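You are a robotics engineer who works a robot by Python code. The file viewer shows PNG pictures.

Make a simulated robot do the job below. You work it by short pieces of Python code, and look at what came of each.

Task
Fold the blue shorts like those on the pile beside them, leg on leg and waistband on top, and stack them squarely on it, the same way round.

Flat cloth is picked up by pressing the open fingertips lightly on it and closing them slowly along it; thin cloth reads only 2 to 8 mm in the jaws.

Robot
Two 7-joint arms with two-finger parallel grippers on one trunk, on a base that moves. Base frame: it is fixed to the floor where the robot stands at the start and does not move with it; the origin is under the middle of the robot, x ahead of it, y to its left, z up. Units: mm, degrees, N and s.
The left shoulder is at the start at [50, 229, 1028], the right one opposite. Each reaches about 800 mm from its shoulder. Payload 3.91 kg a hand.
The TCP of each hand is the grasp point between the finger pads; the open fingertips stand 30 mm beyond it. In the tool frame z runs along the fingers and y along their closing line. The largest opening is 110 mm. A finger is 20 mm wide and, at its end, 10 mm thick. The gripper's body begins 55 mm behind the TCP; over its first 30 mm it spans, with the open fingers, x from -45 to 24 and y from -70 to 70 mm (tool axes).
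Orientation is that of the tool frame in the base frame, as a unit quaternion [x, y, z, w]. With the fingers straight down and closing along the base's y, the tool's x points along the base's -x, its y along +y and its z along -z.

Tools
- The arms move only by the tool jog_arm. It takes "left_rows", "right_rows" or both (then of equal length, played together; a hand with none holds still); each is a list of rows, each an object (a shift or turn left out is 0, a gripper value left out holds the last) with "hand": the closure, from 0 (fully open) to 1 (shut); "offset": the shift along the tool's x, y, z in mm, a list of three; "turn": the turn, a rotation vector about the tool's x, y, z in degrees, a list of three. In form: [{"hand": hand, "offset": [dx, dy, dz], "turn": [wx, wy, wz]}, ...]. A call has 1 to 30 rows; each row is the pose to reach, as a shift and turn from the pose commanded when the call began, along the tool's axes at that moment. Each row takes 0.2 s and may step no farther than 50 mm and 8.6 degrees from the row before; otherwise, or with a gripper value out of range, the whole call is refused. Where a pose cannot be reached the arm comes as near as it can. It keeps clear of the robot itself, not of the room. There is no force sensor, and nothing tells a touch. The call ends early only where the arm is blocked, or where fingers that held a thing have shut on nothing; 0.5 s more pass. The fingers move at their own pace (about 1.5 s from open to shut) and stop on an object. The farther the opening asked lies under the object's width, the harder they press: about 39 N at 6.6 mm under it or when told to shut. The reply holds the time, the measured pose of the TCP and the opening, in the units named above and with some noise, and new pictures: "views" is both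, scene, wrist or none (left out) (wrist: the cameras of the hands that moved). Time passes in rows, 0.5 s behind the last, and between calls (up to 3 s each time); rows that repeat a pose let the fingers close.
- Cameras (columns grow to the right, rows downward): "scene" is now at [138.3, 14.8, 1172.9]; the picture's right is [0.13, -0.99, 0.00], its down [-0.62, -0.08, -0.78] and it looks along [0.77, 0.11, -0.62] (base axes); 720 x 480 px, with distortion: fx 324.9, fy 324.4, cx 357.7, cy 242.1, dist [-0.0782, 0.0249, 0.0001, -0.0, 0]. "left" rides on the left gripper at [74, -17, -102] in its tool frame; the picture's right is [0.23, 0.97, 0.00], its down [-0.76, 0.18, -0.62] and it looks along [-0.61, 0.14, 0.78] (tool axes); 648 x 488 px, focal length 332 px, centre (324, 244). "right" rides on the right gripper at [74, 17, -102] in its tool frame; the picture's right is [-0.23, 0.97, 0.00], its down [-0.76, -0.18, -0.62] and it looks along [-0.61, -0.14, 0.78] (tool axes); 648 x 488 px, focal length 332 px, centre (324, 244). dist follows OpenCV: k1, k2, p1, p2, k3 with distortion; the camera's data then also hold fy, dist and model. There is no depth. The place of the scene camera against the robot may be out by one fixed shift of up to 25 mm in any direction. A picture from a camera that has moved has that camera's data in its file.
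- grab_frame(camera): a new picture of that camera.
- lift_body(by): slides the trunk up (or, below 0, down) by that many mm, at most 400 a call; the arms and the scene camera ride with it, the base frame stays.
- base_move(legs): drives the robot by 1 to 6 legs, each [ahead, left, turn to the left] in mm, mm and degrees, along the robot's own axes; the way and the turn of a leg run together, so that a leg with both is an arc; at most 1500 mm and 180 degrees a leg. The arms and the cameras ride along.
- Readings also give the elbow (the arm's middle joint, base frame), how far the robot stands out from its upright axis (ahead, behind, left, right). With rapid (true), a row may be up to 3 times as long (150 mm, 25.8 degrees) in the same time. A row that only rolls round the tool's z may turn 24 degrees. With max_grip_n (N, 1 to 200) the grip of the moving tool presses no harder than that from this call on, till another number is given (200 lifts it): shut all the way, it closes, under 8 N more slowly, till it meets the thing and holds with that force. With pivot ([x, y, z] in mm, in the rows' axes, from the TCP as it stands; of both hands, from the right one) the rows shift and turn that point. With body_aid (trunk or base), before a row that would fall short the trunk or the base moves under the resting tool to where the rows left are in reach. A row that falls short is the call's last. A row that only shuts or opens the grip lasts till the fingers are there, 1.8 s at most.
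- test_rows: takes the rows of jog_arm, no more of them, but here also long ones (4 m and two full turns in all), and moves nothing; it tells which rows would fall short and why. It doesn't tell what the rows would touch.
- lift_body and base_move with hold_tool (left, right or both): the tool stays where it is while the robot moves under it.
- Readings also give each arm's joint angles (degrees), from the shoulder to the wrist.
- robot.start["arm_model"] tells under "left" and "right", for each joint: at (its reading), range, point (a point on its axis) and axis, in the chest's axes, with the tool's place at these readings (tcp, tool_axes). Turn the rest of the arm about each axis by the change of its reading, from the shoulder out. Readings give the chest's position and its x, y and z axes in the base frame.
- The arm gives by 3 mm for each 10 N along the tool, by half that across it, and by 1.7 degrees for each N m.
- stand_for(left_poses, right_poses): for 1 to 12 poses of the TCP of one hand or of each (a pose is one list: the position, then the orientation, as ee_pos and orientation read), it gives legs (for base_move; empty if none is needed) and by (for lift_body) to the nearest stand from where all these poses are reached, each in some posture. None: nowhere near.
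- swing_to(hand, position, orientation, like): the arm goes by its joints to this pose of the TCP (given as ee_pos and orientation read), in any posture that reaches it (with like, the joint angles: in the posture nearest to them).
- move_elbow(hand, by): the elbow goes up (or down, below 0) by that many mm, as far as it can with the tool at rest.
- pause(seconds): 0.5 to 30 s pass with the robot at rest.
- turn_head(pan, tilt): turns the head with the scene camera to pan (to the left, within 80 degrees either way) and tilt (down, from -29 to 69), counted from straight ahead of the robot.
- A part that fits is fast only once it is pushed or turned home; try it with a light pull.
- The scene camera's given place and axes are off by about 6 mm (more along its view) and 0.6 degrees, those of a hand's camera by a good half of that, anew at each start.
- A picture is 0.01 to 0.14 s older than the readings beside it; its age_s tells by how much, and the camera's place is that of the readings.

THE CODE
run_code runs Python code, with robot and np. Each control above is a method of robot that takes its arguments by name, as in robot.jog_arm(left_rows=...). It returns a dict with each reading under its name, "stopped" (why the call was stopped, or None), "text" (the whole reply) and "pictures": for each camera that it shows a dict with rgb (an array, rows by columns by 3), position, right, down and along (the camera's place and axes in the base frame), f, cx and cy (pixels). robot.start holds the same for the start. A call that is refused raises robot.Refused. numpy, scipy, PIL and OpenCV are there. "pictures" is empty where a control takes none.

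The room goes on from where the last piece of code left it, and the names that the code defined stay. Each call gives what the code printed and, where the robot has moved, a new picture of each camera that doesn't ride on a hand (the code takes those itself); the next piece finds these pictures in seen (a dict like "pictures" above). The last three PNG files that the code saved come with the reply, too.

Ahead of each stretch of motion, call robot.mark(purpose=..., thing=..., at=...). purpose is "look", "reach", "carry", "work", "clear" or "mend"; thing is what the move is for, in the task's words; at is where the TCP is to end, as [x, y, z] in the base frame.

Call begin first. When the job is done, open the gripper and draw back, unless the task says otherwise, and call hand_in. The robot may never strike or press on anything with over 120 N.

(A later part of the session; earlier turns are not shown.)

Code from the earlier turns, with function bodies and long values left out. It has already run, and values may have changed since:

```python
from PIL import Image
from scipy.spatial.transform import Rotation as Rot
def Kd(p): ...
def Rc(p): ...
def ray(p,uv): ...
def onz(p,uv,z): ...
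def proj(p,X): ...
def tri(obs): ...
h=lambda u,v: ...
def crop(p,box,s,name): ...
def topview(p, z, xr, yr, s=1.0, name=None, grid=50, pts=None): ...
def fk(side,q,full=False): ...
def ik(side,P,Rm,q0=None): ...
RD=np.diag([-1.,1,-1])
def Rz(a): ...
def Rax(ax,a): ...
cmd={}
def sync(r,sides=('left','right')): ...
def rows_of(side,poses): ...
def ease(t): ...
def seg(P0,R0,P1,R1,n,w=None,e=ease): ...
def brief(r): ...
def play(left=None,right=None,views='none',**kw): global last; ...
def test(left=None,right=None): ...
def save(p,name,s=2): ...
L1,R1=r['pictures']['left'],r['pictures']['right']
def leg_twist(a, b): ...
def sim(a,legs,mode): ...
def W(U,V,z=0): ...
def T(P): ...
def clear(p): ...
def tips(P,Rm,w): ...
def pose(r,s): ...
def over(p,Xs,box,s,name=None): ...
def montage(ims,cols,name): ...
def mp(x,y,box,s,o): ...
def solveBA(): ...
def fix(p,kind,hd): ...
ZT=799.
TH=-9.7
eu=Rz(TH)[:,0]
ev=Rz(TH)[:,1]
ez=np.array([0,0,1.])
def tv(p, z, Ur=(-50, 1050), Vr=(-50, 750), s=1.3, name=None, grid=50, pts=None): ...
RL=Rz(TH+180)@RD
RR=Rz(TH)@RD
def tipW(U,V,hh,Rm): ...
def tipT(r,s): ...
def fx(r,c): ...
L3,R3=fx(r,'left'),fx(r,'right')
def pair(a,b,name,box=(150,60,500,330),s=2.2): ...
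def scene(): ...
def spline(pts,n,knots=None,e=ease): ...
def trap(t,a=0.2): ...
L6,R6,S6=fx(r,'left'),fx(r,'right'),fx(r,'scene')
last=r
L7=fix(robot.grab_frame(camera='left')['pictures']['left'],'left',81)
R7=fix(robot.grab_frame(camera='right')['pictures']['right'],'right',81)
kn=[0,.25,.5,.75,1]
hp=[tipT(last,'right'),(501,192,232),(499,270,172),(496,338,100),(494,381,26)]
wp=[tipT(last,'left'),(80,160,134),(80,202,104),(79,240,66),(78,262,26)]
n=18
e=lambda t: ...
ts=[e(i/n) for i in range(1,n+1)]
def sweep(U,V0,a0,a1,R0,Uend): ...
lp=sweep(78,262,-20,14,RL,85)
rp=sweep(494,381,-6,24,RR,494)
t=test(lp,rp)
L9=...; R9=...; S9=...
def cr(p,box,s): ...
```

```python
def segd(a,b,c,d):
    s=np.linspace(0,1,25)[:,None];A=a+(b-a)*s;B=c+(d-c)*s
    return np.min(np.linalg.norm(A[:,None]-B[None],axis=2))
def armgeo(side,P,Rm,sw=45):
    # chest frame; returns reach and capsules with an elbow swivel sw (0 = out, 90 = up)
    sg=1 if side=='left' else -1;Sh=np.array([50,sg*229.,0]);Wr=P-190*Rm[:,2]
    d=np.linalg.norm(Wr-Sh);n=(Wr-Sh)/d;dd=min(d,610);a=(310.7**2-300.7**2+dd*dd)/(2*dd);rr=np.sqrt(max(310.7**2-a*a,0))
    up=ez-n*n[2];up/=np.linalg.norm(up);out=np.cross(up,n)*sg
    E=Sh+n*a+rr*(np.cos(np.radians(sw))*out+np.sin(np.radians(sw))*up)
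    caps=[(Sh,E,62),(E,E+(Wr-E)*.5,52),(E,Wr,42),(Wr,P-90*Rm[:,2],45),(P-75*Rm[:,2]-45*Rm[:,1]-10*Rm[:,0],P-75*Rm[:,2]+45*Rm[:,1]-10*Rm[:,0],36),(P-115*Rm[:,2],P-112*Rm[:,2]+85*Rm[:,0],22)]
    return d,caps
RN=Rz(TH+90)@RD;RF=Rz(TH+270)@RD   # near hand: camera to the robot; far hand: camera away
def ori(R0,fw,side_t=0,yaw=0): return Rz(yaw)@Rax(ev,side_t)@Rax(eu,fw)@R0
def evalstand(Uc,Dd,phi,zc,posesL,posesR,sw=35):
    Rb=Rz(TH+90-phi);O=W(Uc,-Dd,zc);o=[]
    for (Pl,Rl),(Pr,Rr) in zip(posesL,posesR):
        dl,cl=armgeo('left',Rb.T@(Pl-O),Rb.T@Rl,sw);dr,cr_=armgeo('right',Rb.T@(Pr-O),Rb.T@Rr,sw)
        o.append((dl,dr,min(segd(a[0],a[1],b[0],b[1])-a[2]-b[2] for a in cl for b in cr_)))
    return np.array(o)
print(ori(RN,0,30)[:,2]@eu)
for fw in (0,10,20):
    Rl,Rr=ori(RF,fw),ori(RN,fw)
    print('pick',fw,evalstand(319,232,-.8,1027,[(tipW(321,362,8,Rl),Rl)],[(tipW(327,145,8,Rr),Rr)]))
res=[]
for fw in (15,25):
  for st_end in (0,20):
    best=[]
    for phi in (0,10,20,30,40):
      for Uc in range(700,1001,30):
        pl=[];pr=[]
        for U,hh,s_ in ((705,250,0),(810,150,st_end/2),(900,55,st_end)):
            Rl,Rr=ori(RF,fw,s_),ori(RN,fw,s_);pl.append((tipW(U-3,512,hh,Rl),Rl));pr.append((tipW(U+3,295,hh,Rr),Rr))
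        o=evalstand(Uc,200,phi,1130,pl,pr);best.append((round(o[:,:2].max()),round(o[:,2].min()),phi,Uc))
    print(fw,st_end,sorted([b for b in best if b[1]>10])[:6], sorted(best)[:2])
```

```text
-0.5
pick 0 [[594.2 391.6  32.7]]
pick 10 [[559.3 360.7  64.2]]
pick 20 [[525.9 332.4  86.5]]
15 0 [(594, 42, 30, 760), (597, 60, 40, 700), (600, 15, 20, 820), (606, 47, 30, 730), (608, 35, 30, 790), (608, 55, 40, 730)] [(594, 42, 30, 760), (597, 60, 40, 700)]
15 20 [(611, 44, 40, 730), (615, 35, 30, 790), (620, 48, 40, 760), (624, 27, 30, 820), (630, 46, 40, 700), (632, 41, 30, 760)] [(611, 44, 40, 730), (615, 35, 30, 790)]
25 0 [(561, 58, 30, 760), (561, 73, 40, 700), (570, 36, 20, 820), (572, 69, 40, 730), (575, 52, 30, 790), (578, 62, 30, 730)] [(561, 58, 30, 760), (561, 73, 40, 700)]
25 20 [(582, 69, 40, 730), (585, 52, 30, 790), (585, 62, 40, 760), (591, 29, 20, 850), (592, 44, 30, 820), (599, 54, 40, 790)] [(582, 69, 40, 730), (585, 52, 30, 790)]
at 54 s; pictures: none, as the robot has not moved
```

```python
RLf=ori(RF,10,0,1.5);RRn=ori(RN,10,0,1.5)
def via(side,pts,R1,n,w,e=lambda t:trap(t,.2)):
    R0=cmd[side][1];rv=Rot.from_matrix(R0.T@R1).as_rotvec();t0=T(cmd[side][0]+30*R0[:,2])-[0,0,ZT]
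    ps=spline([t0]+list(pts),n,None,e);out=[]
    for i,p in enumerate(ps):
        Rm=R0@Rot.from_rotvec(rv*e((i+1)/n)).as_matrix();out.append((tipW(*p,Rm),Rm,w))
    return out
lp=via('left',[(220,356,105),(321,358,55)],RLf,16,70);rp=via('right',[(425,260,110),(327,155,55)],RRn,16,70)
t=test(lp,rp)
if 'every row is in reach' in t['text']:
    robot.mark(purpose="reach",thing="the blue shorts at their cross-fold line",at=[float(x) for x in tipW(327,155,8,RRn)])
    r=play(lp,rp,views='both')
    L10,R10,S10=fx(r,'left'),fx(r,'right'),fx(r,'scene')
    print(tipT(r,'left'),tipT(r,'right'))
    pair(L10,R10,'p.png',(0,0,648,488),1.25)
    montage([tv(L10,815,(170,470),(230,480),2.6,pts=[(286,357),(356,359)]),tv(R10,815,(170,470),(50,300),2.6,pts=[(292,154),(362,156)])],2,'t4.png')
```

```text
every row is in reach
t 57.5 stopped None base [657.7, -513.4, 81.1] chest [656.8, -510.1, 1026.9] out [660.0, 300.0, 300.0, 360.0]
  left [757.3, 65.8, 882.7] [0.753, 0.653, 0.064, -0.055] w 69.5 q [111.8, -3.4, -124.8, 55.6, -58.3, 69.5, 50.2] elb [517.1, -143.1, 1131.2]
  right [728.6, -135.0, 883.8] [-0.651, 0.753, 0.058, 0.067] w 70.2 q [119.2, 15.9, -110.6, 112.9, -78.2, 69.3, -89.1] elb [998.0, -241.8, 1169.1]
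[321.3 358.   54.1] [326.8 155.5  55.3]
at 57 s; pictures: scene, p.png, t4.png
```

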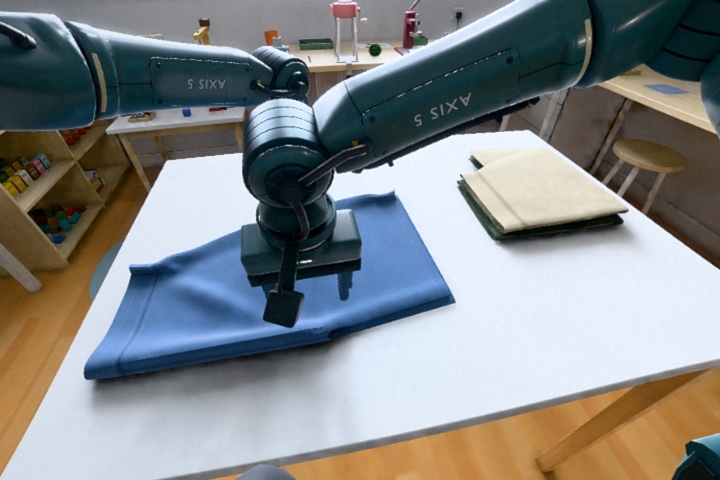

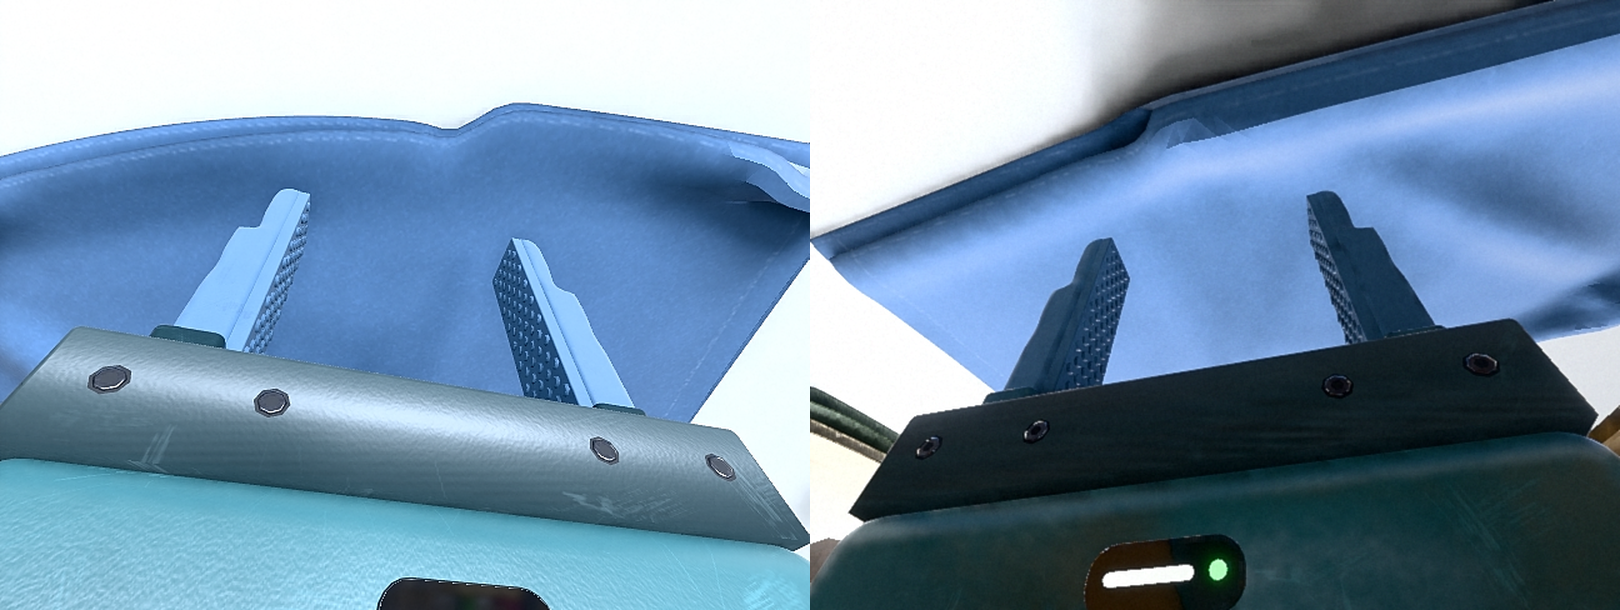

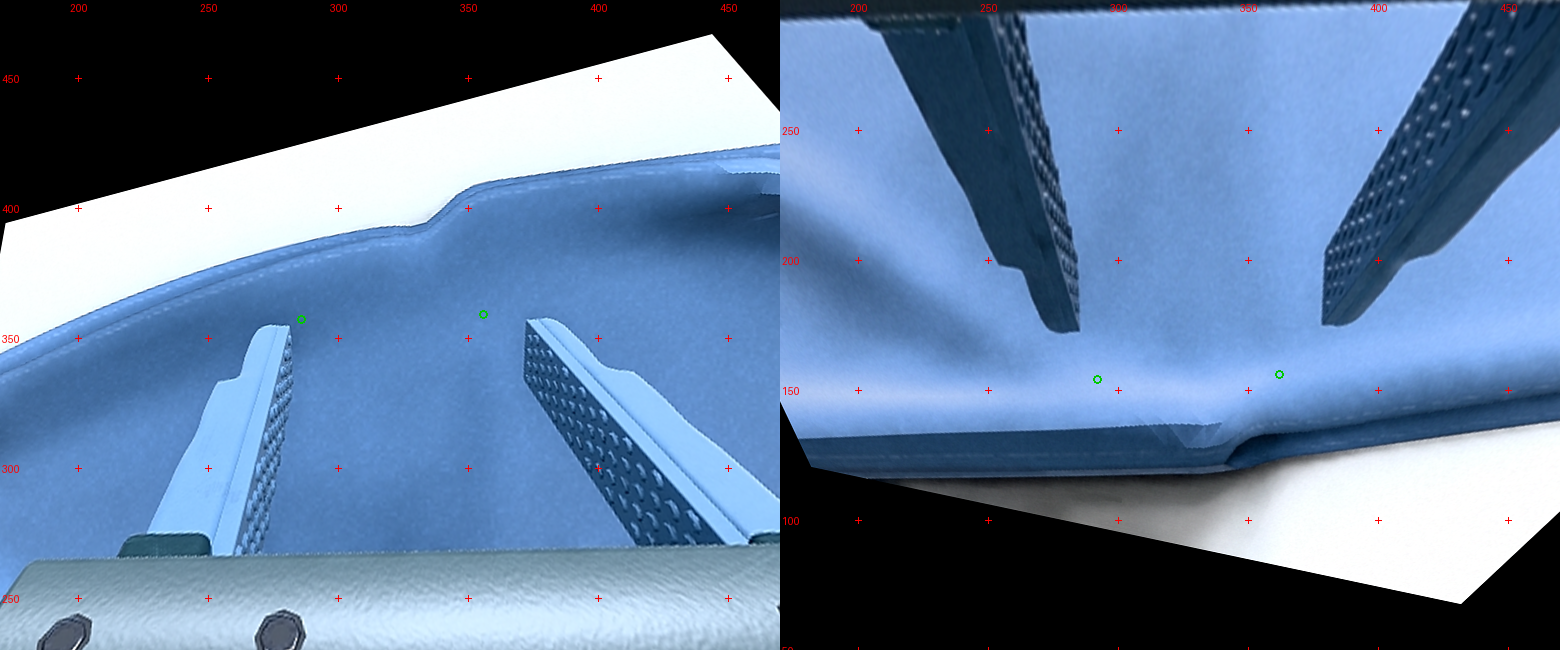

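```python
lp=via('left',[(321,363,8)],RLf,6,70,ease);rp=via('right',[(327,151,7)],RRn,6,70,ease)
r=play(lp,rp,views='wrist')
L11,R11=fx(r,'left'),fx(r,'right')
print(tipT(r,'left'),tipT(r,'right'))
pair(L11,R11,'p.png',(100,40,560,330),1.7)
```

```text
t 59.0 stopped None base [657.8, -513.5, 81.1] chest [656.3, -510.9, 1027.9] out [670.0, 300.0, 300.0, 350.0]
  left [758.1, 70.5, 838.6] [0.752, 0.654, 0.065, -0.055] w 69.5 q [105.8, -3.6, -124.1, 54.2, -63.1, 66.8, 51.1] elb [520.0, -134.8, 1100.9]
  right [727.7, -139.6, 838.6] [-0.651, 0.754, 0.061, 0.067] w 69.9 q [115.5, 14.0, -115.3, 114.4, -84.7, 64.3, -84.5] elb [990.0, -229.1, 1152.1]
[321.3 362.9  10. ] [326.6 151.   10.1]
at 59 s; pictures: scene, p.png
```

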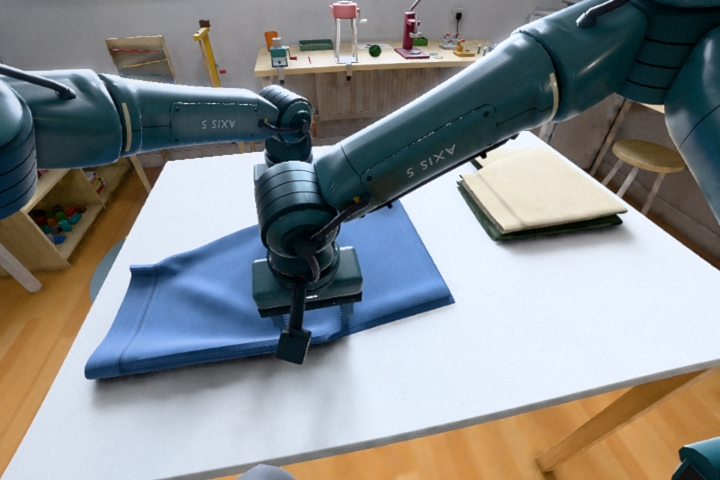

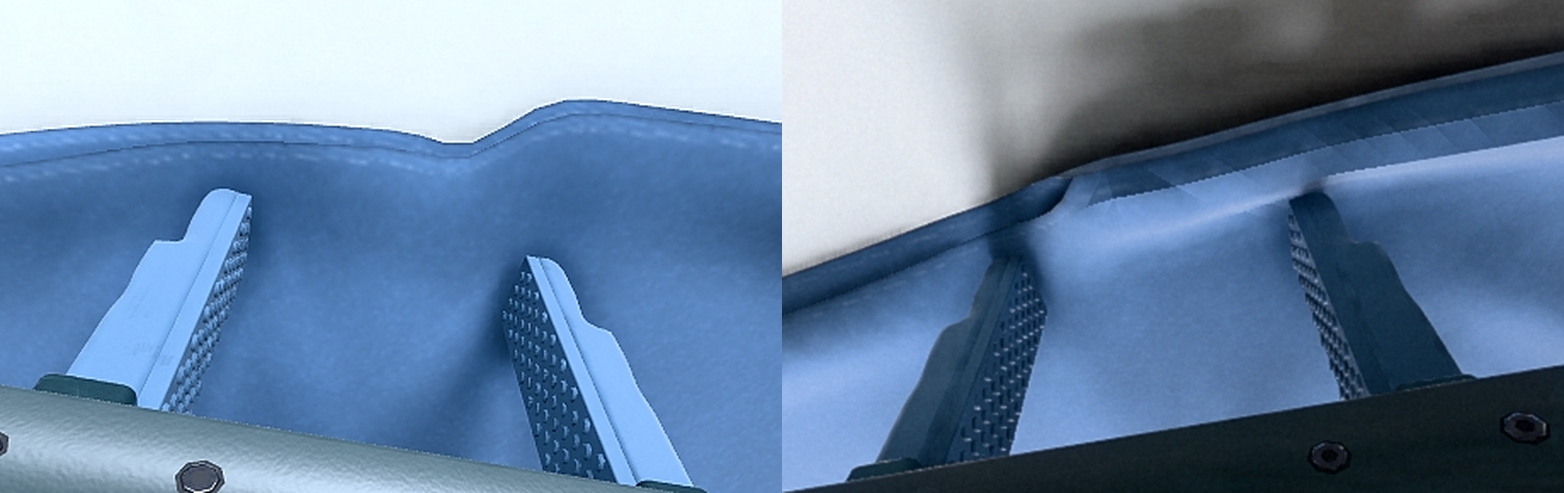

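```python
robot.mark(purpose="work",thing="pinch the blue shorts at the cross-fold line",at=[float(x) for x in tipW(327,151,6,RRn)])
ws=[70,64,58,52,46,40,34,28,22,16,0,0]
hs=[6.4,6.1,5.9,5.7,5.6,5.7,5.9,6.1,6.4,6.8,7.4,7.4]
lp=[(tipW(321,363,z,RLf),RLf,w) for w,z in zip(ws,hs)];rp=[(tipW(327,151,z,RRn),RRn,w) for w,z in zip(ws,hs)]
r=play(lp,rp,views='both')
L12,R12,S12=fx(r,'left'),fx(r,'right'),fx(r,'scene')
print(tipT(r,'left'),tipT(r,'right'))
pair(L12,R12,'p.png',(0,0,648,400),1.25);save(S12,'s.png')
```

```text
t 62.8 stopped stopped in row 10 (right hand): the held thing left the tool; the commanded pose is now the measured one base [657.8, -513.4, 81.1] chest [656.3, -510.4, 1027.4] out [670.0, 300.0, 300.0, 350.0]
  left [757.1, 71.4, 839.7] [0.752, 0.654, 0.065, -0.055] w 15.0 q [106.0, -3.5, -124.0, 54.2, -63.2, 67.0, 51.1] elb [519.0, -135.0, 1101.1]
  right [727.7, -138.4, 839.4] [-0.652, 0.753, 0.061, 0.066] w 14.5 q [115.5, 14.1, -115.0, 114.3, -84.5, 64.5, -85.0] elb [991.0, -229.1, 1151.2]
[320.2 363.6  11.1] [326.3 152.1  10.9]
at 63 s; pictures: scene, p.png, s.png
```

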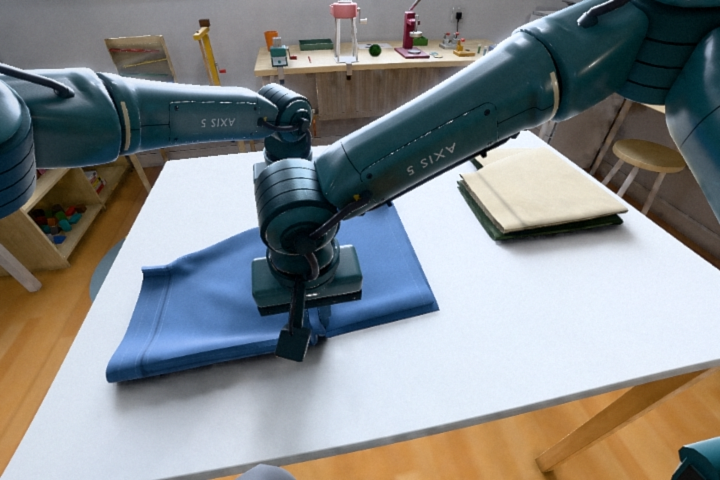

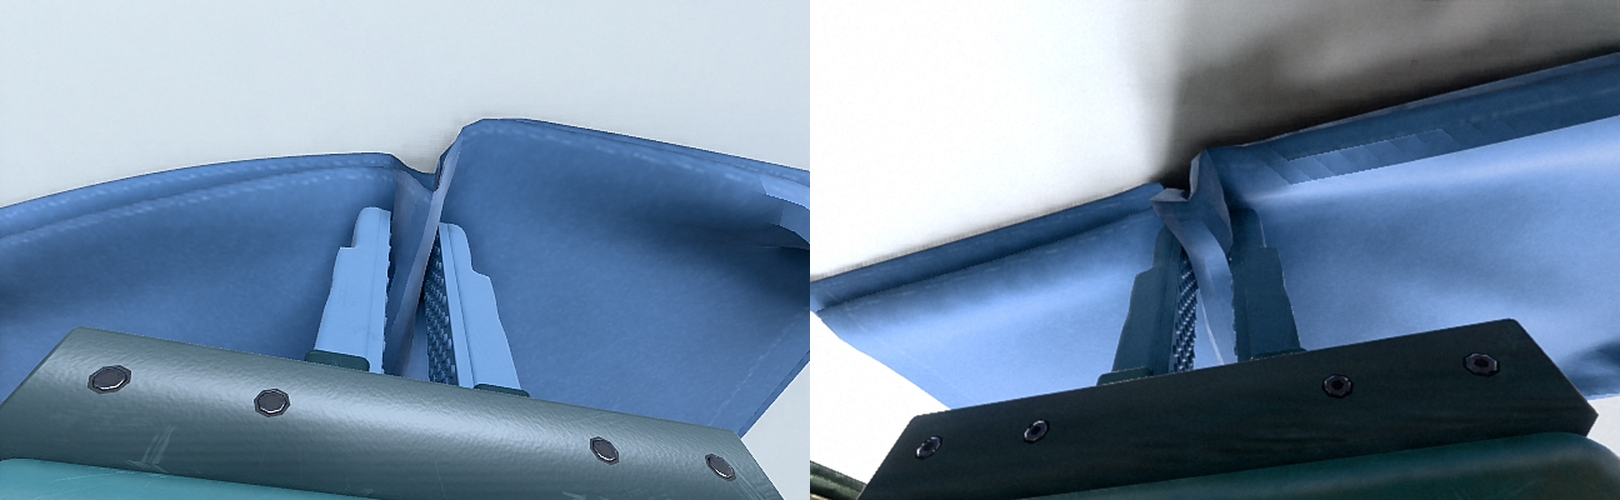

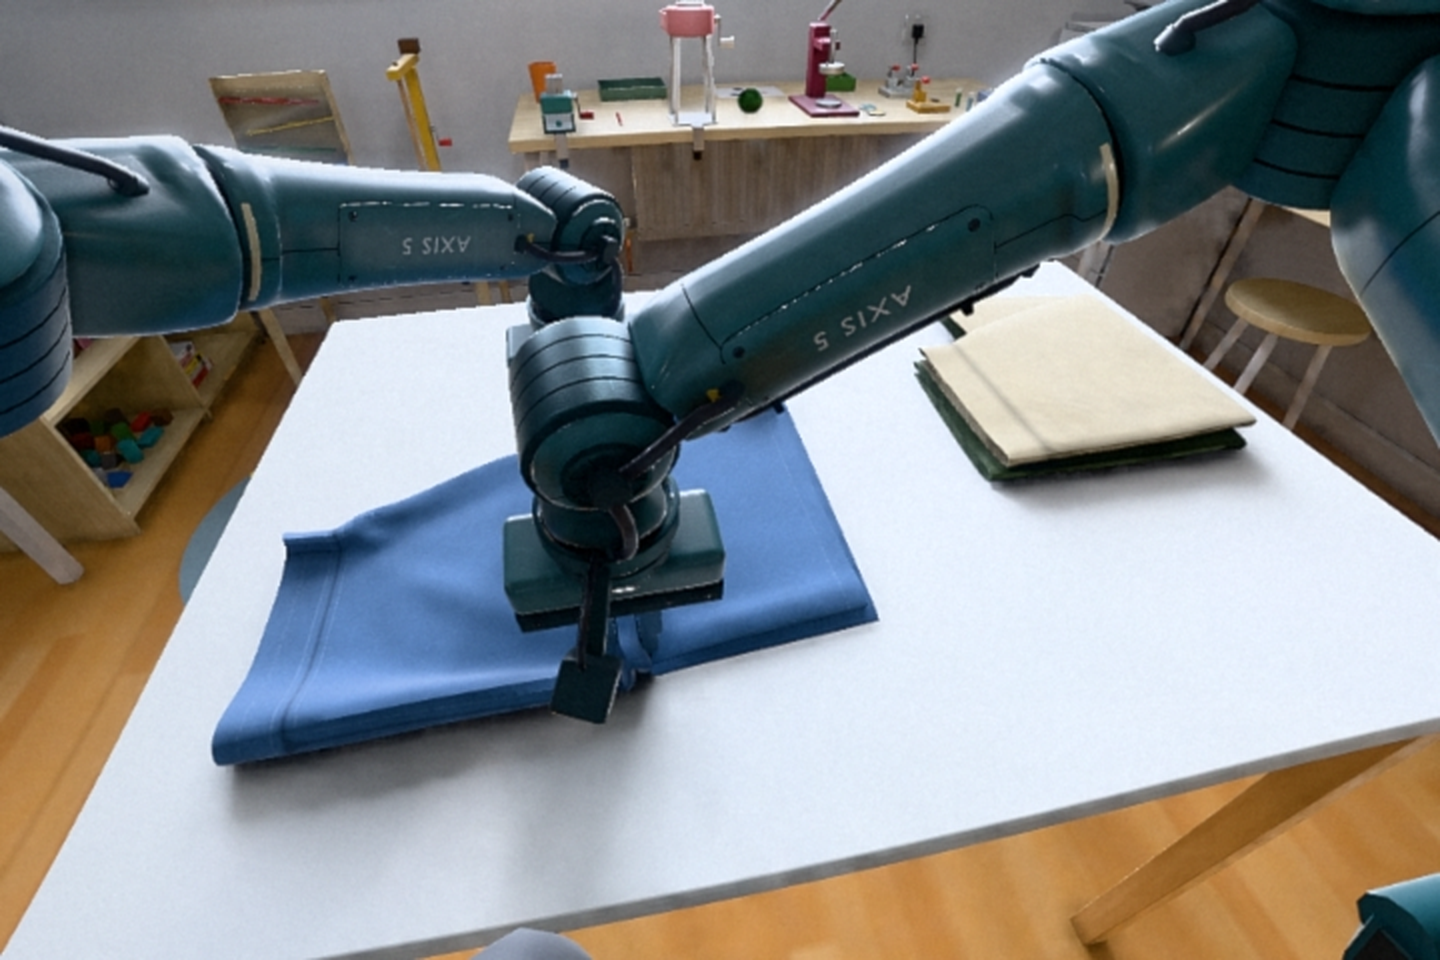

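```python
sync(last)
lp=[(tipW(320.5,363.3,9,RLf),RLf,0)]*2;rp=[(tipW(326.5,151.7,9,RRn),RRn,0)]*2
r=play(lp,rp,views='wrist')
L12,R12=fx(r,'left'),fx(r,'right')
print(tipT(r,'left'),tipT(r,'right'))
pair(L12,R12,'p.png',(200,60,450,320),3)
```

```text
t 63.8 stopped None base [657.7, -513.4, 81.1] chest [656.1, -510.9, 1027.6] out [670.0, 300.0, 300.0, 350.0]
  left [756.9, 69.7, 840.1] [0.751, 0.654, 0.068, -0.058] w 7.6 q [106.4, -3.2, -124.2, 55.4, -63.6, 66.3, 52.1] elb [518.1, -135.1, 1103.8]
  right [727.0, -138.1, 838.8] [-0.653, 0.752, 0.057, 0.068] w 8.5 q [115.3, 13.8, -115.1, 113.8, -84.3, 64.8, -85.3] elb [990.0, -228.0, 1150.0]
[320.3 362.1  11.6] [325.8 152.2  10.3]
at 64 s; pictures: scene, p.png
```

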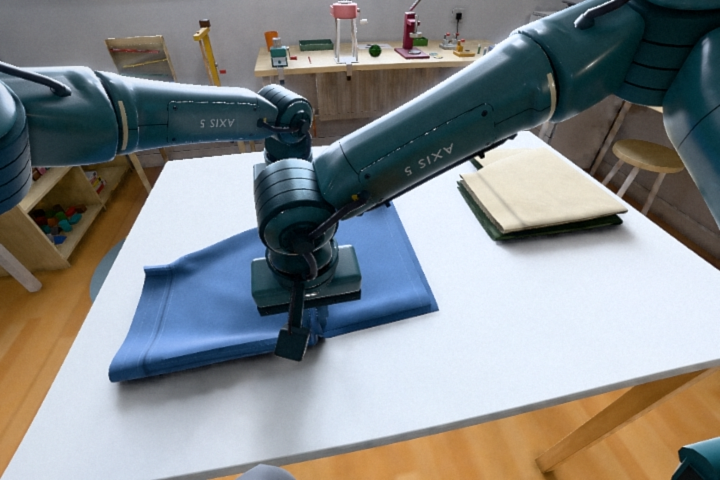

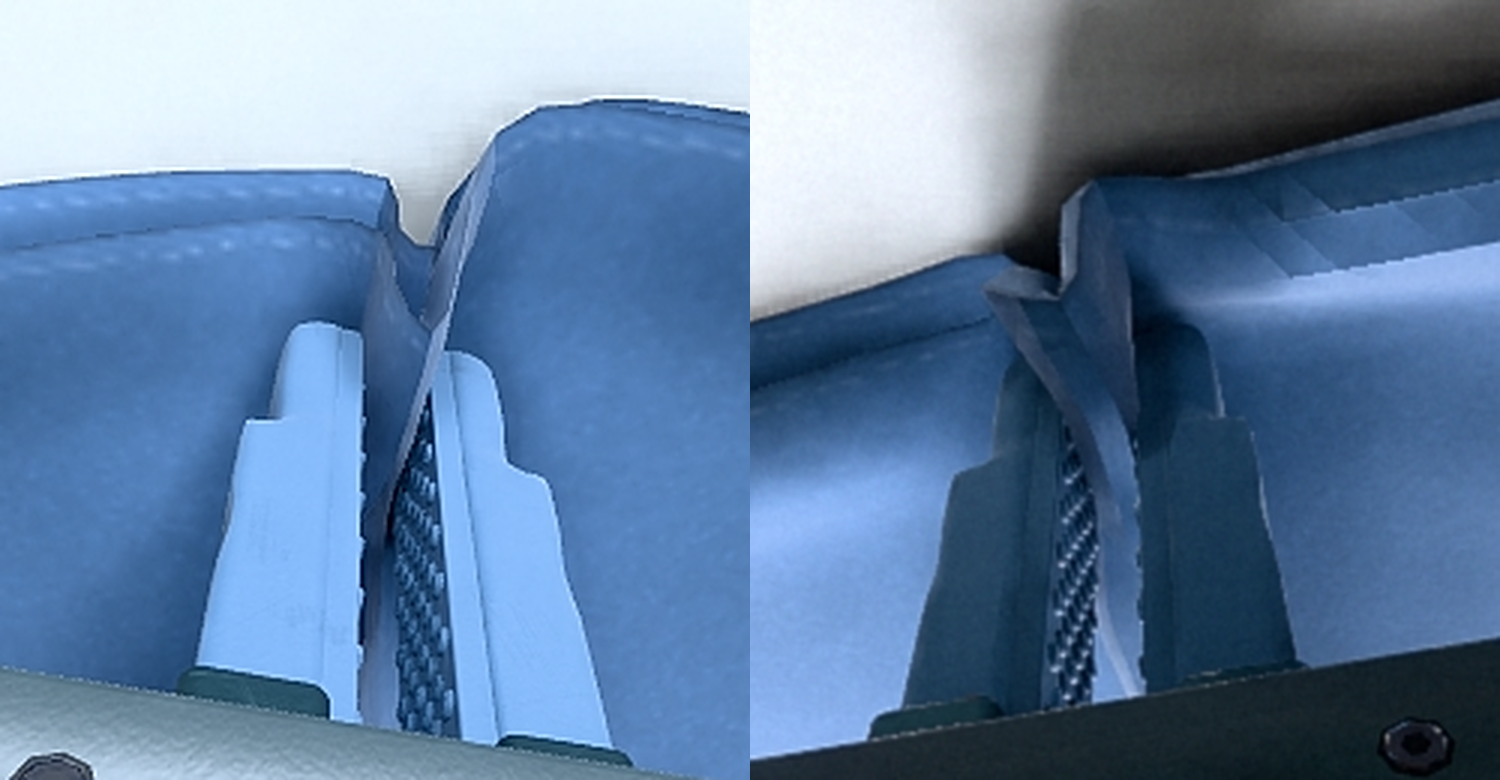

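```python
for phi,Uc in ((25,780),(30,740),(30,760),(30,780),(35,720),(35,750),(40,700),(40,720)):
    pl=[];pr=[]
    for U,hh,s_ in ((680,265,0),(790,150,5),(895,50,18)):
        Rl,Rr=ori(RF,21,s_,1.5),ori(RN,21,s_,1.5);pl.append((tipW(U-3,511,hh,Rl),Rl));pr.append((tipW(U+3,301,hh,Rr),Rr))
    print(phi,Uc,evalstand(Uc,212,phi,1147,pl,pr).round().tolist())
RLc,RRc=ori(RF,20,0,1.5),ori(RN,20,0,1.5)
lp=via('left',[(320.5,363,146)],RLc,12,0,lambda t:trap(t,.3));rp=via('right',[(326.5,152,146)],RRc,12,0,lambda t:trap(t,.3))
t=test(lp,rp)
if 'every row is in reach' in t['text']:
    robot.mark(purpose="work",thing="fold the blue shorts across, waistband to the outside",at=[float(x) for x in tipW(326.5,152,266,RRc)])
    r=play(lp,rp,views='none')
    if not r['stopped'] and min(r['left_gripper_width'],r['right_gripper_width'])>6.3:
        r=robot.lift_body(by=120);last=r;sync(r);brief(r)
def cams():
    hd=last['robot x, y, heading'][2]
    return [fix(robot.grab_frame(camera=c)['pictures'][c],c,hd) for c in ('left','right','scene')]
L13,R13,S13=cams()
print(tipT(last,'left'),tipT(last,'right'))
pair(L13,R13,'p.png',(0,0,648,400),1.25);save(S13,'s.png')
```

```text
25 780 [[524.0, 596.0, 29.0], [546.0, 524.0, 62.0], [630.0, 500.0, 38.0]]
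30 740 [[514.0, 590.0, 42.0], [543.0, 528.0, 71.0], [634.0, 517.0, 41.0]]
30 760 [[510.0, 599.0, 38.0], [534.0, 534.0, 71.0], [621.0, 518.0, 40.0]]
30 780 [[507.0, 610.0, 33.0], [526.0, 541.0, 70.0], [610.0, 519.0, 40.0]]
35 720 [[502.0, 594.0, 50.0], [533.0, 539.0, 79.0], [626.0, 537.0, 43.0]]
35 750 [[495.0, 608.0, 43.0], [519.0, 547.0, 78.0], [607.0, 536.0, 47.0]]
40 700 [[490.0, 600.0, 56.0], [523.0, 552.0, 86.0], [619.0, 557.0, 45.0]]
40 720 [[486.0, 607.0, 52.0], [514.0, 556.0, 86.0], [606.0, 555.0, 52.0]]
every row is in reach
t 66.9 stopped None base [657.7, -513.4, 81.1] chest [656.7, -509.8, 1028.0] out [640.0, 300.0, 300.0, 360.0]
  left [756.6, 64.9, 971.7] [0.745, 0.644, 0.131, -0.113] w 7.4 q [121.5, 0.3, -120.2, 63.4, -64.9, 69.6, 56.0] elb [496.0, -160.9, 1180.9]
  right [726.8, -142.0, 971.6] [-0.644, 0.745, 0.112, 0.131] w 7.8 q [129.9, 17.6, -104.0, 115.4, -75.6, 75.2, -87.0] elb [1000.9, -276.1, 1216.8]
t 69.1 stopped None base [657.7, -513.4, 81.1] chest [656.7, -509.6, 1147.9] out [640.0, 300.0, 300.0, 360.0]
  left [756.9, 65.2, 1090.0] [0.746, 0.643, 0.131, -0.113] w 7.4 q [121.8, 0.0, -121.0, 63.4, -64.1, 69.1, 55.8] elb [497.0, -161.9, 1302.0]
  right [726.4, -142.4, 1089.9] [-0.644, 0.745, 0.112, 0.131] w 7.8 q [130.2, 17.5, -104.5, 115.6, -75.4, 74.6, -86.9] elb [1000.0, -277.0, 1339.0]
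[320.9 362.6 262.8] [325.8 152.8 262.7]
at 70 s; pictures: scene, p.png, s.png
```

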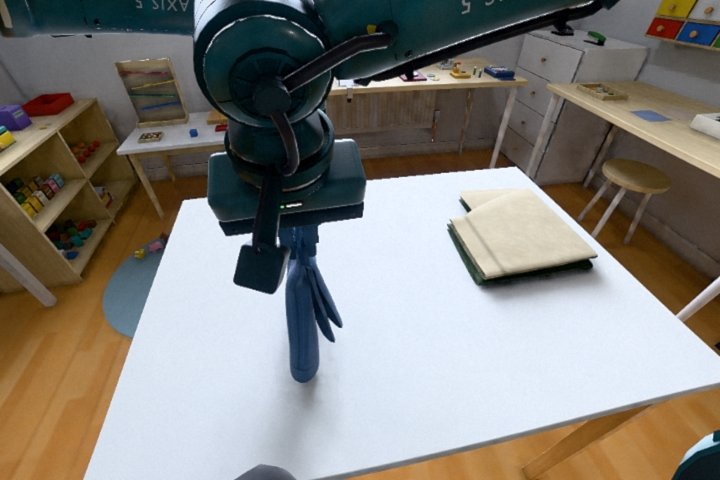

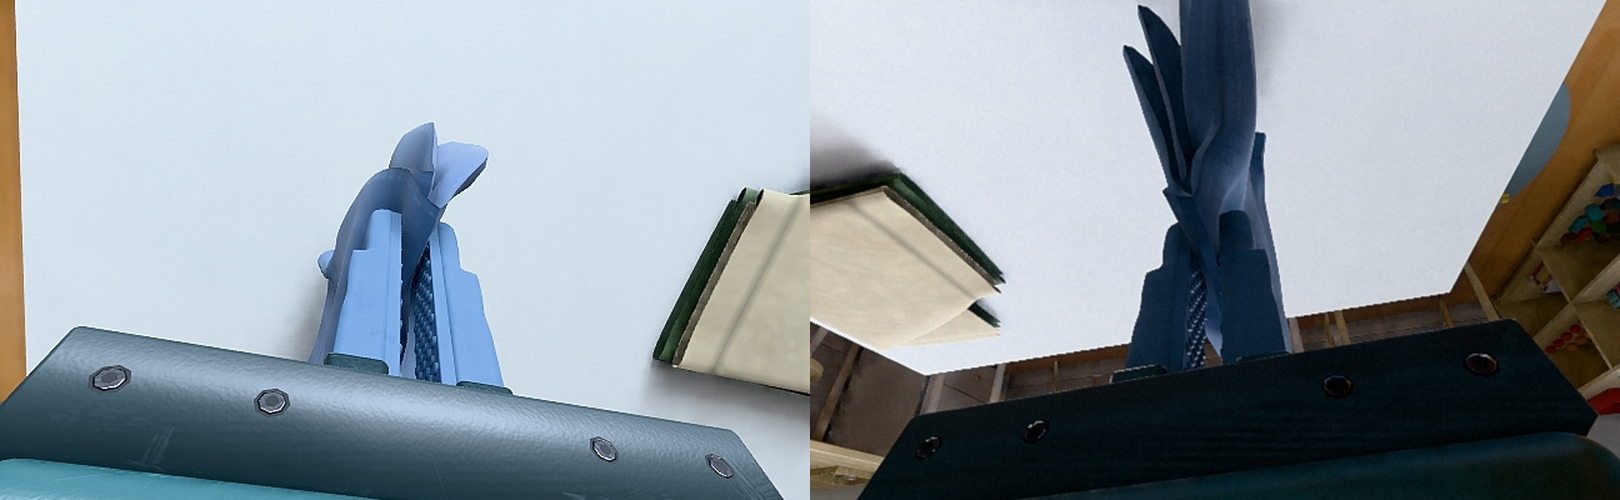

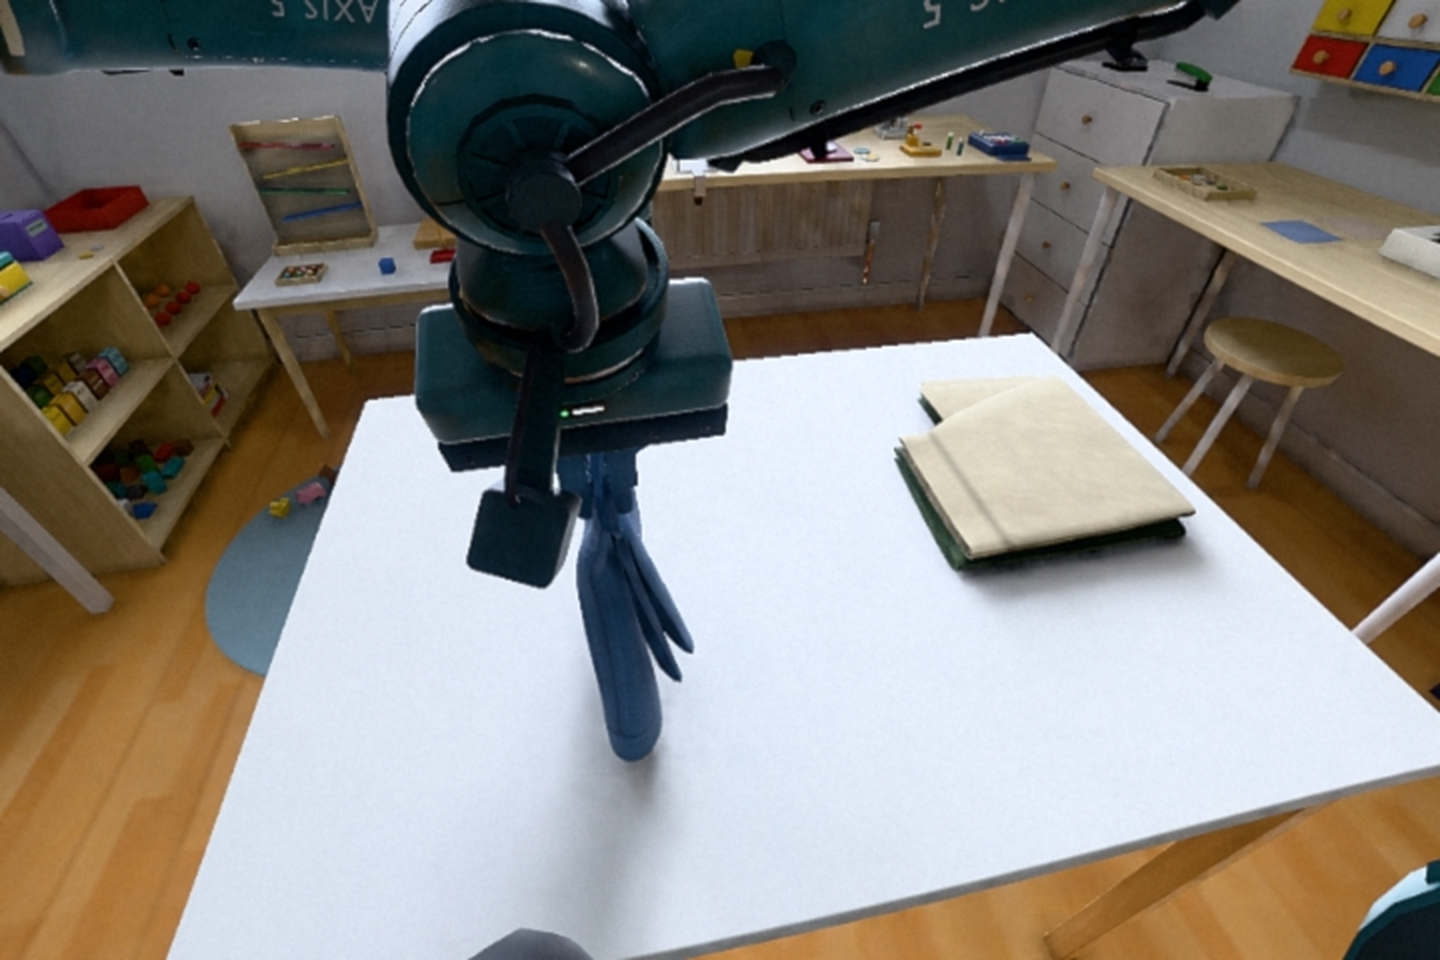

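```python
for n,a_,b_ in [('outer leg hem',h(692,652),(252,37)),('inner leg hem',h(681,681),(265,4))]:
    X,e=tri([(S13,a_),(R13,b_)]);print(n,T(X)-[0,0,ZT],e)
print('waist end',[T(onz(S13,h(634,760),z))-[0,0,ZT] for z in (815,825,835)])
montage([tv(S13,830,(600,1000),(220,620),2),tv(L13,830,(600,1000),(220,620),2)],2,'t3.png')
def laypath(s0,s1,f0,f1):
    pl=[];pr=[]
    for (U,hh),t_ in zip(((662,263),(700,198),(790,140),(895,50)),(0,.25,.6,1)):
        s_=s0+(s1-s0)*t_;f_=f0+(f1-f0)*t_
        Rl,Rr=ori(RF,f_,s_,1.5),ori(RN,f_,s_,1.5);pl.append((tipW(U-3,511,hh,Rl),Rl));pr.append((tipW(U+3,301,hh,Rr),Rr))
    return pl,pr
for s0,s1,f0,f1 in ((0,0,20,20),(0,15,20,26),(20,15,20,24),(20,20,20,26)):
    best=[]
    for phi in (25,30,35,40):
        for Uc in range(680,860,20):
            o=evalstand(Uc,210,phi,1147,*laypath(s0,s1,f0,f1));best.append((round(o[:,:2].max()),round(o[:,2].min()),phi,Uc))
    print(s0,s1,f0,f1,sorted(best)[:5])
print('now',evalstand(319,232,-.8,1147,[(tipW(321,363,263,ori(RF,20,20,1.5)),ori(RF,20,20,1.5))],[(tipW(326,153,263,ori(RN,20,20,1.5)),ori(RN,20,20,1.5))]))
```

```text
outer leg hem [367.3 154.1 111.6] [3.7, 3.7]
inner leg hem [355.8 143.7  93.3] [5.1, 5.1]
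waist end [array([318.8, 131.4,  16. ]), array([319.3, 126.7,  26. ]), array([319.7, 122.1,  36. ])]
0 0 20 20 [(598, 50, 35, 700), (600, 38, 30, 740), (600, 56, 40, 680), (603, 46, 35, 720), (604, 29, 25, 760)]
0 15 20 26 [(604, 46, 35, 720), (608, 24, 25, 780), (608, 52, 40, 700), (610, 34, 30, 760), (610, 45, 40, 680)]
20 15 20 24 [(590, 34, 35, 760), (590, 40, 40, 720), (591, 21, 25, 820), (593, 28, 30, 780), (594, 27, 30, 800)]
20 20 20 26 [(591, 34, 35, 760), (594, 27, 30, 800), (596, 21, 25, 820), (596, 39, 40, 740), (596, 40, 40, 720)]
now [[574.5 317.5  26. ]]
at 70 s; pictures: t3.png
```

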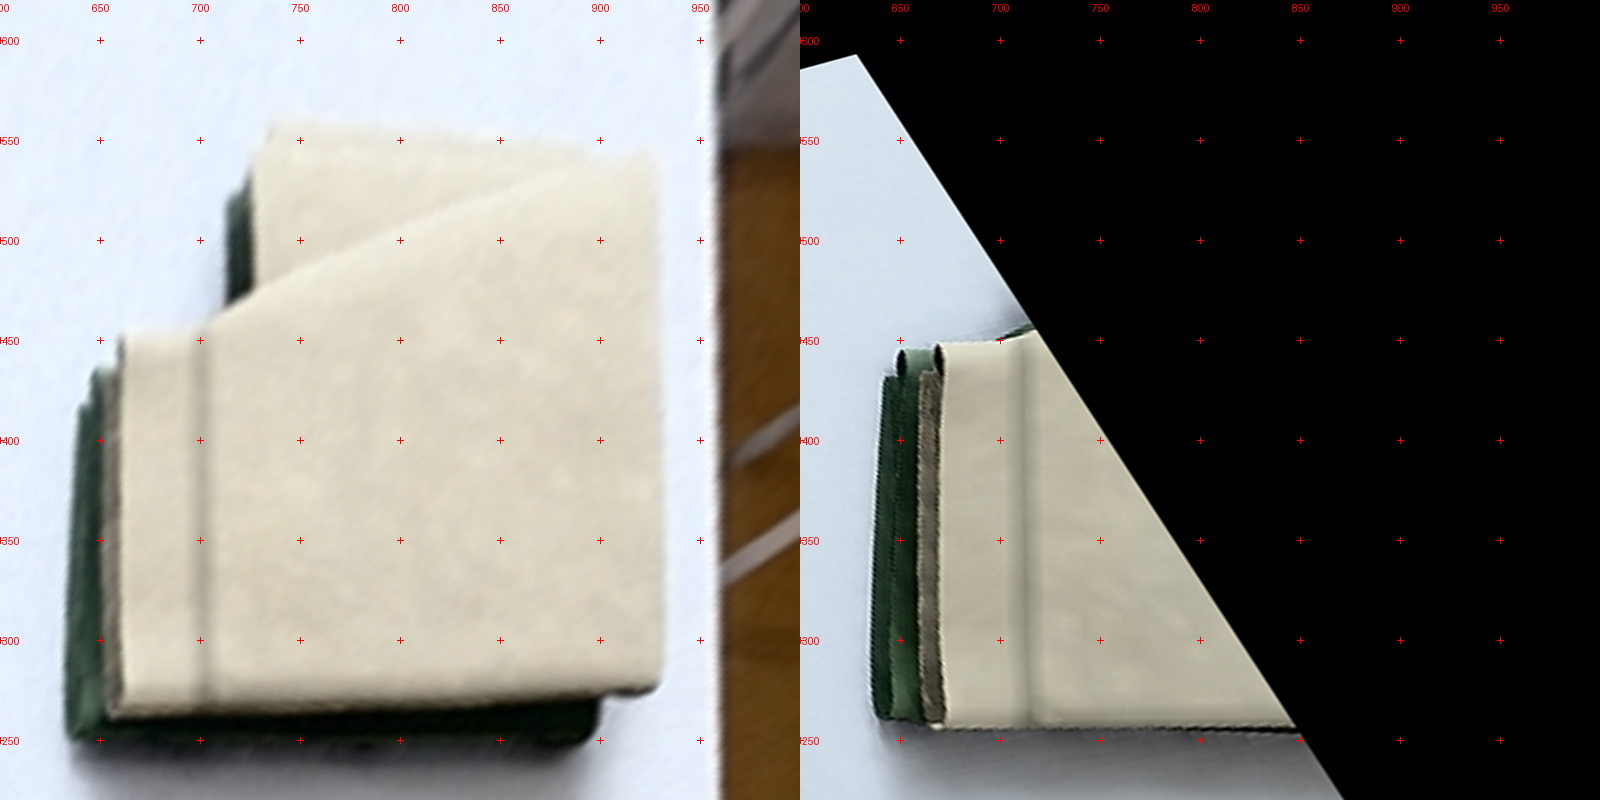

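```python
montage([cr(R1,(0,0,260,170),3),cr(R6,(0,0,260,170),3),cr(R7,(0,0,260,170),3),cr(R3,(0,0,260,170),3),cr(L1,(388,0,648,170),3),cr(L7,(388,0,648,170),3)],2,'c1.png')
def inrobot(p,x,y,hd):
    q=dict(p);Rb=Rz(hd).T;q['position']=Rb@(np.array(p['position'])-[x,y,0])
    for k in ('right','down','along'): q[k]=Rb@np.array(p[k])
    return q
rb={'R1':inrobot(fix(R1,'right',0),1.1,-.3,.2),'R6':inrobot(R6,607.5,-693.3,80.9),'R7':inrobot(R7,657.7,-513.5,81.1),'R3':inrobot(R3,607.5,-693.3,81)}
for k,v in rb.items(): print(k,v['position'])
```

```text
R1 [ 416.2  -86.9 1168.9]
R6 [ 552.2 -133.1 1201.8]
R7 [ 365.4 -112.8 1201.6]
R3 [ 486.5 -135.1  961.7]
at 70 s; pictures: c1.png
```

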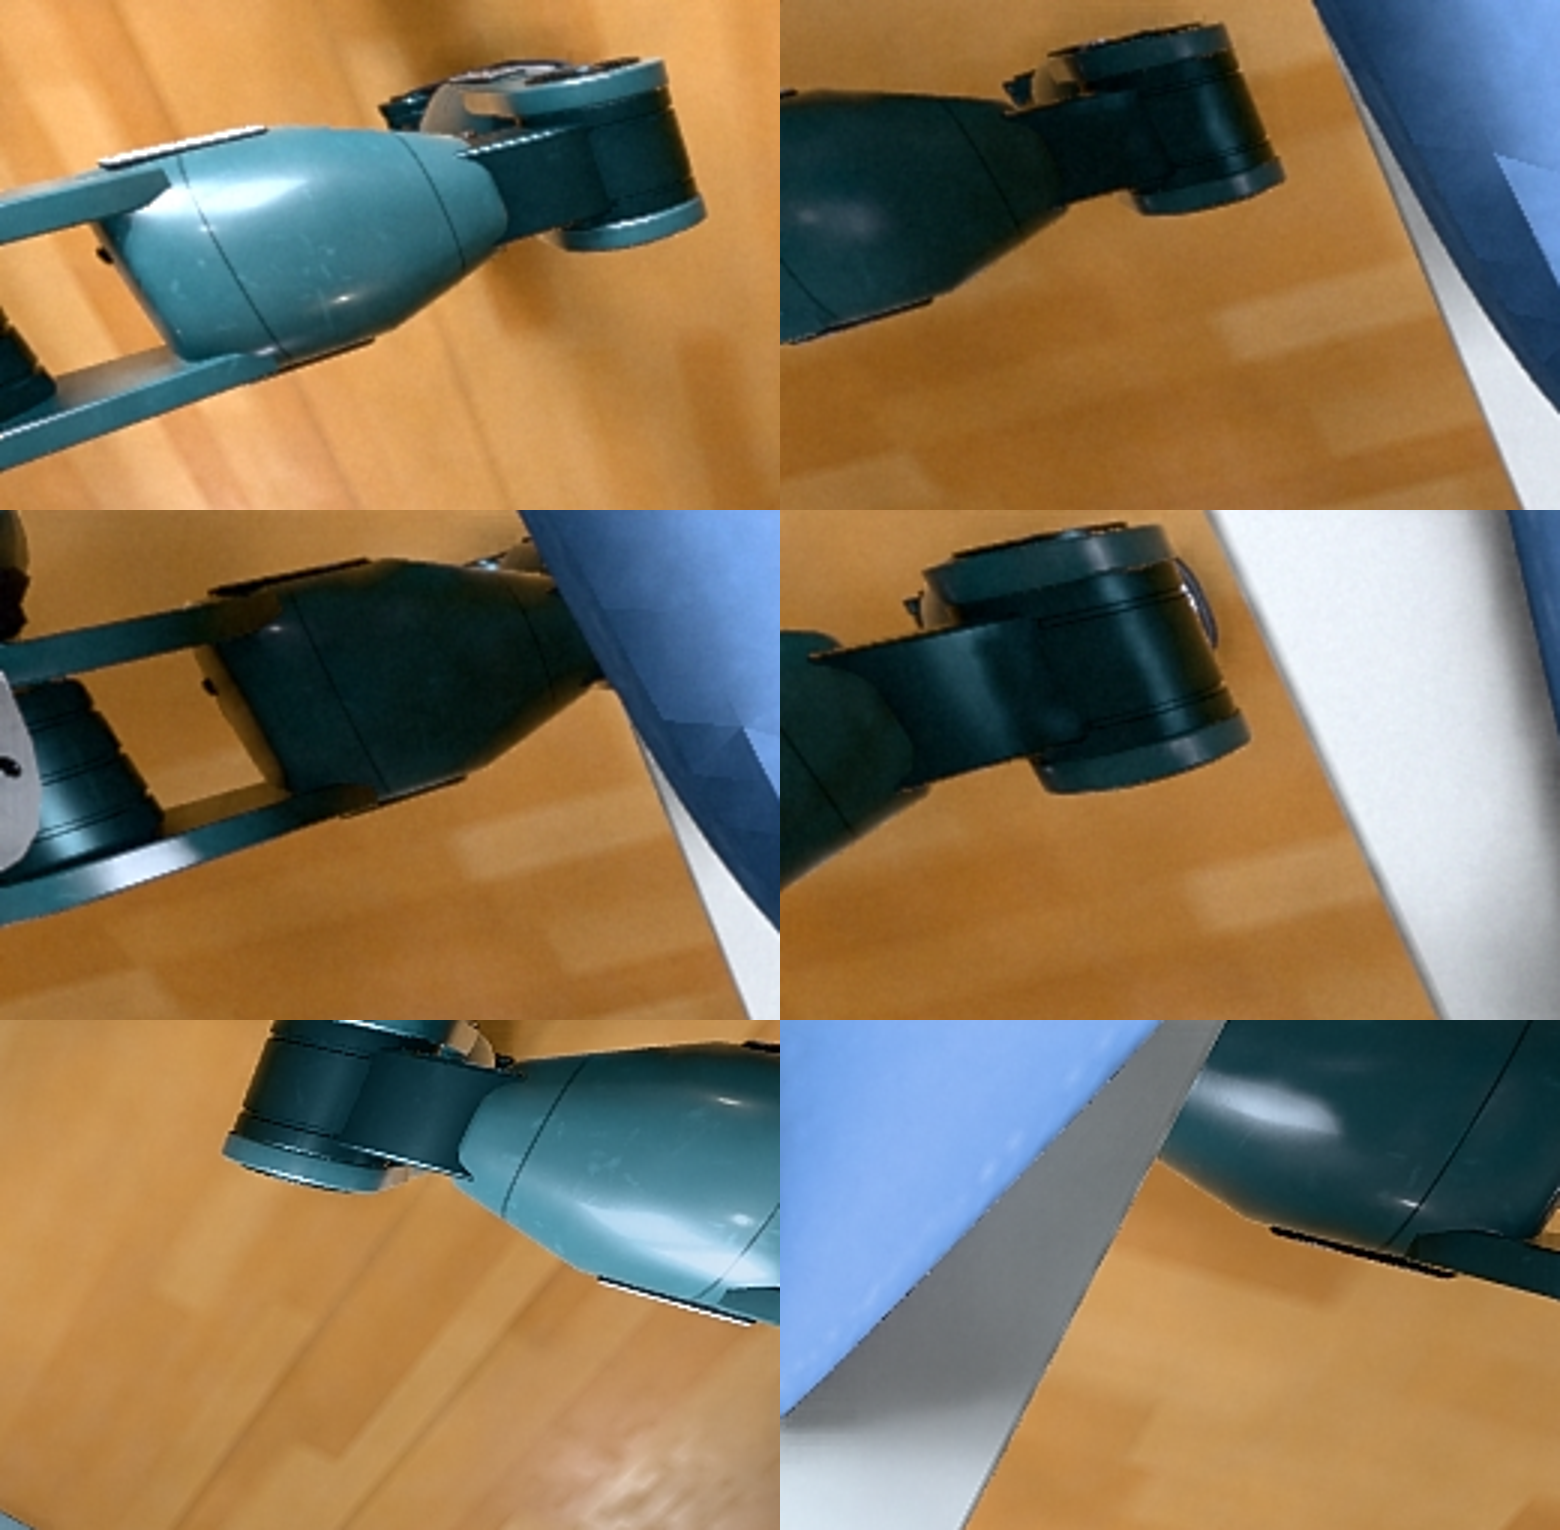

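```python
q=lambda x,y,ox,oy:((x-ox)/3-.5,(y-oy)/3-.5)
print('knee outer front',tri([(rb['R1'],q(706,208,0,0)),(rb['R6'],q(1284,172,780,0)),(rb['R3'],q(1250,730,780,510))]))
print('strip front outer',tri([(rb['R1'],q(374,341,0,0)),(rb['R6'],q(932,300,780,0)),(rb['R7'],q(467,779,0,510))]))
print('thigh tip inner',tri([(rb['R1'],q(457,153,0,0)),(rb['R6'],q(1003,111,780,0)),(rb['R3'],q(808,656,780,510))]))
print('seam outer',tri([(rb['R1'],q(287,357,0,0)),(rb['R6'],q(838,318,780,0)),(rb['R7'],q(388,792,0,510))]))
for z in (550,600,650,700): print('hip cyl',z,onz(rb['R7'],q(162,815,0,510),z),onz(rb['R1'],q(55,385,0,0),z),'grey',onz(rb['R7'],q(40,790,0,510),z+150))
```

```text
knee outer front (array([ 206.6, -185.4,  401.3]), [3.6, 6.0, 5.2])
strip front outer (array([  58.1, -183.5,  600.4]), [1.8, 2.8, 3.2])
thigh tip inner (array([ 107.4, -111.4,  509.8]), [4.0, 4.6, 2.6])
seam outer (array([  32.1, -175.2,  636.6]), [2.3, 1.5, 3.0])
hip cyl 550 [-161.4 -166.8  550. ] [-182.7 -170.2  550. ] grey [ -87.4 -131.3  700. ]
hip cyl 600 [-120.9 -162.6  600. ] [-134.3 -163.5  600. ] grey [ -42.3 -129.5  750. ]
hip cyl 650 [ -80.5 -158.5  650. ] [ -85.9 -156.7  650. ] grey [   2.9 -127.6  800. ]
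hip cyl 700 [ -40.1 -154.4  700. ] [ -37.6 -150.   700. ] grey [  48.  -125.8  850. ]
at 70 s; pictures: none, as the robot has not moved
```

```python
RLs,RRs=ori(RF,21,20,1.5),ori(RN,21,20,1.5)
lp=via('left',[(333,363,266)],RLs,6,0,ease);rp=via('right',[(338,153,266)],RRs,6,0,ease)
t=test(lp,rp)
PHI=33;UC=770;DD=205
o=evalstand(UC,DD,PHI,1147,*laypath(20,17,21,25));print(o)
if 'every row is in reach' in t['text']:
    robot.mark(purpose="carry",thing="the folded blue shorts to the pile",at=[float(x) for x in tipW(665,301,266,RRs)])
    r=play(lp,rp)
    a=r['robot x, y, heading'];g=list(W(UC-(662-335.5),-DD-148)[:2])+[TH+90-PHI]
    leg=leg_twist(a,g);print(leg)
    r=robot.base_move(legs=[leg],hold_tool='both');last=r;sync(r);brief(r)
    print(tipT(r,'left'),tipT(r,'right'),T(r['chest position']))
```

```text
every row is in reach
[[500.7 580.6  33.9]
 [497.5 554.2  55.8]
 [525.7 520.1  70. ]
 [584.8 509.7  68.3]]
t 75.1 stopped None base [657.7, -513.4, 81.1] chest [656.5, -509.7, 1147.6] out [640.0, 300.0, 300.0, 450.0]
  left [778.2, 61.5, 1092.9] [0.752, 0.612, 0.024, -0.244] w 7.1 q [117.2, -15.2, -120.9, 45.5, -73.3, 87.1, 50.2] elb [576.0, -177.0, 1273.1]
  right [748.0, -145.4, 1093.1] [-0.61, 0.754, 0.244, 0.024] w 7.6 q [126.3, 34.8, -103.0, 126.4, -83.0, 60.7, -83.8] elb [1082.9, -306.8, 1301.0]
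[-80.81014484469951, -152.87152739225195, -33.8]
t 79.4 stopped None base [734.6, -602.4, 56.3] chest [737.6, -605.9, 1148.1] out [640.0, 300.0, 460.0, 300.0]
  left [766.6, 64.4, 1092.5] [0.749, 0.616, 0.023, -0.245] w 7.1 q [127.8, 33.2, -133.8, 76.5, -83.2, 83.7, 54.3] elb [564.9, -168.1, 1301.1]
  right [739.1, -144.1, 1093.1] [-0.615, 0.749, 0.246, 0.022] w 7.6 q [114.1, -15.1, -94.0, 73.6, -75.3, 60.3, -112.0] elb [1022.0, -411.8, 1266.9]
[320.9 363.5 267.1] [328.9 153.4 267.8] [ 415.2 -312.4 1148.1]
at 80 s; pictures: scene
```

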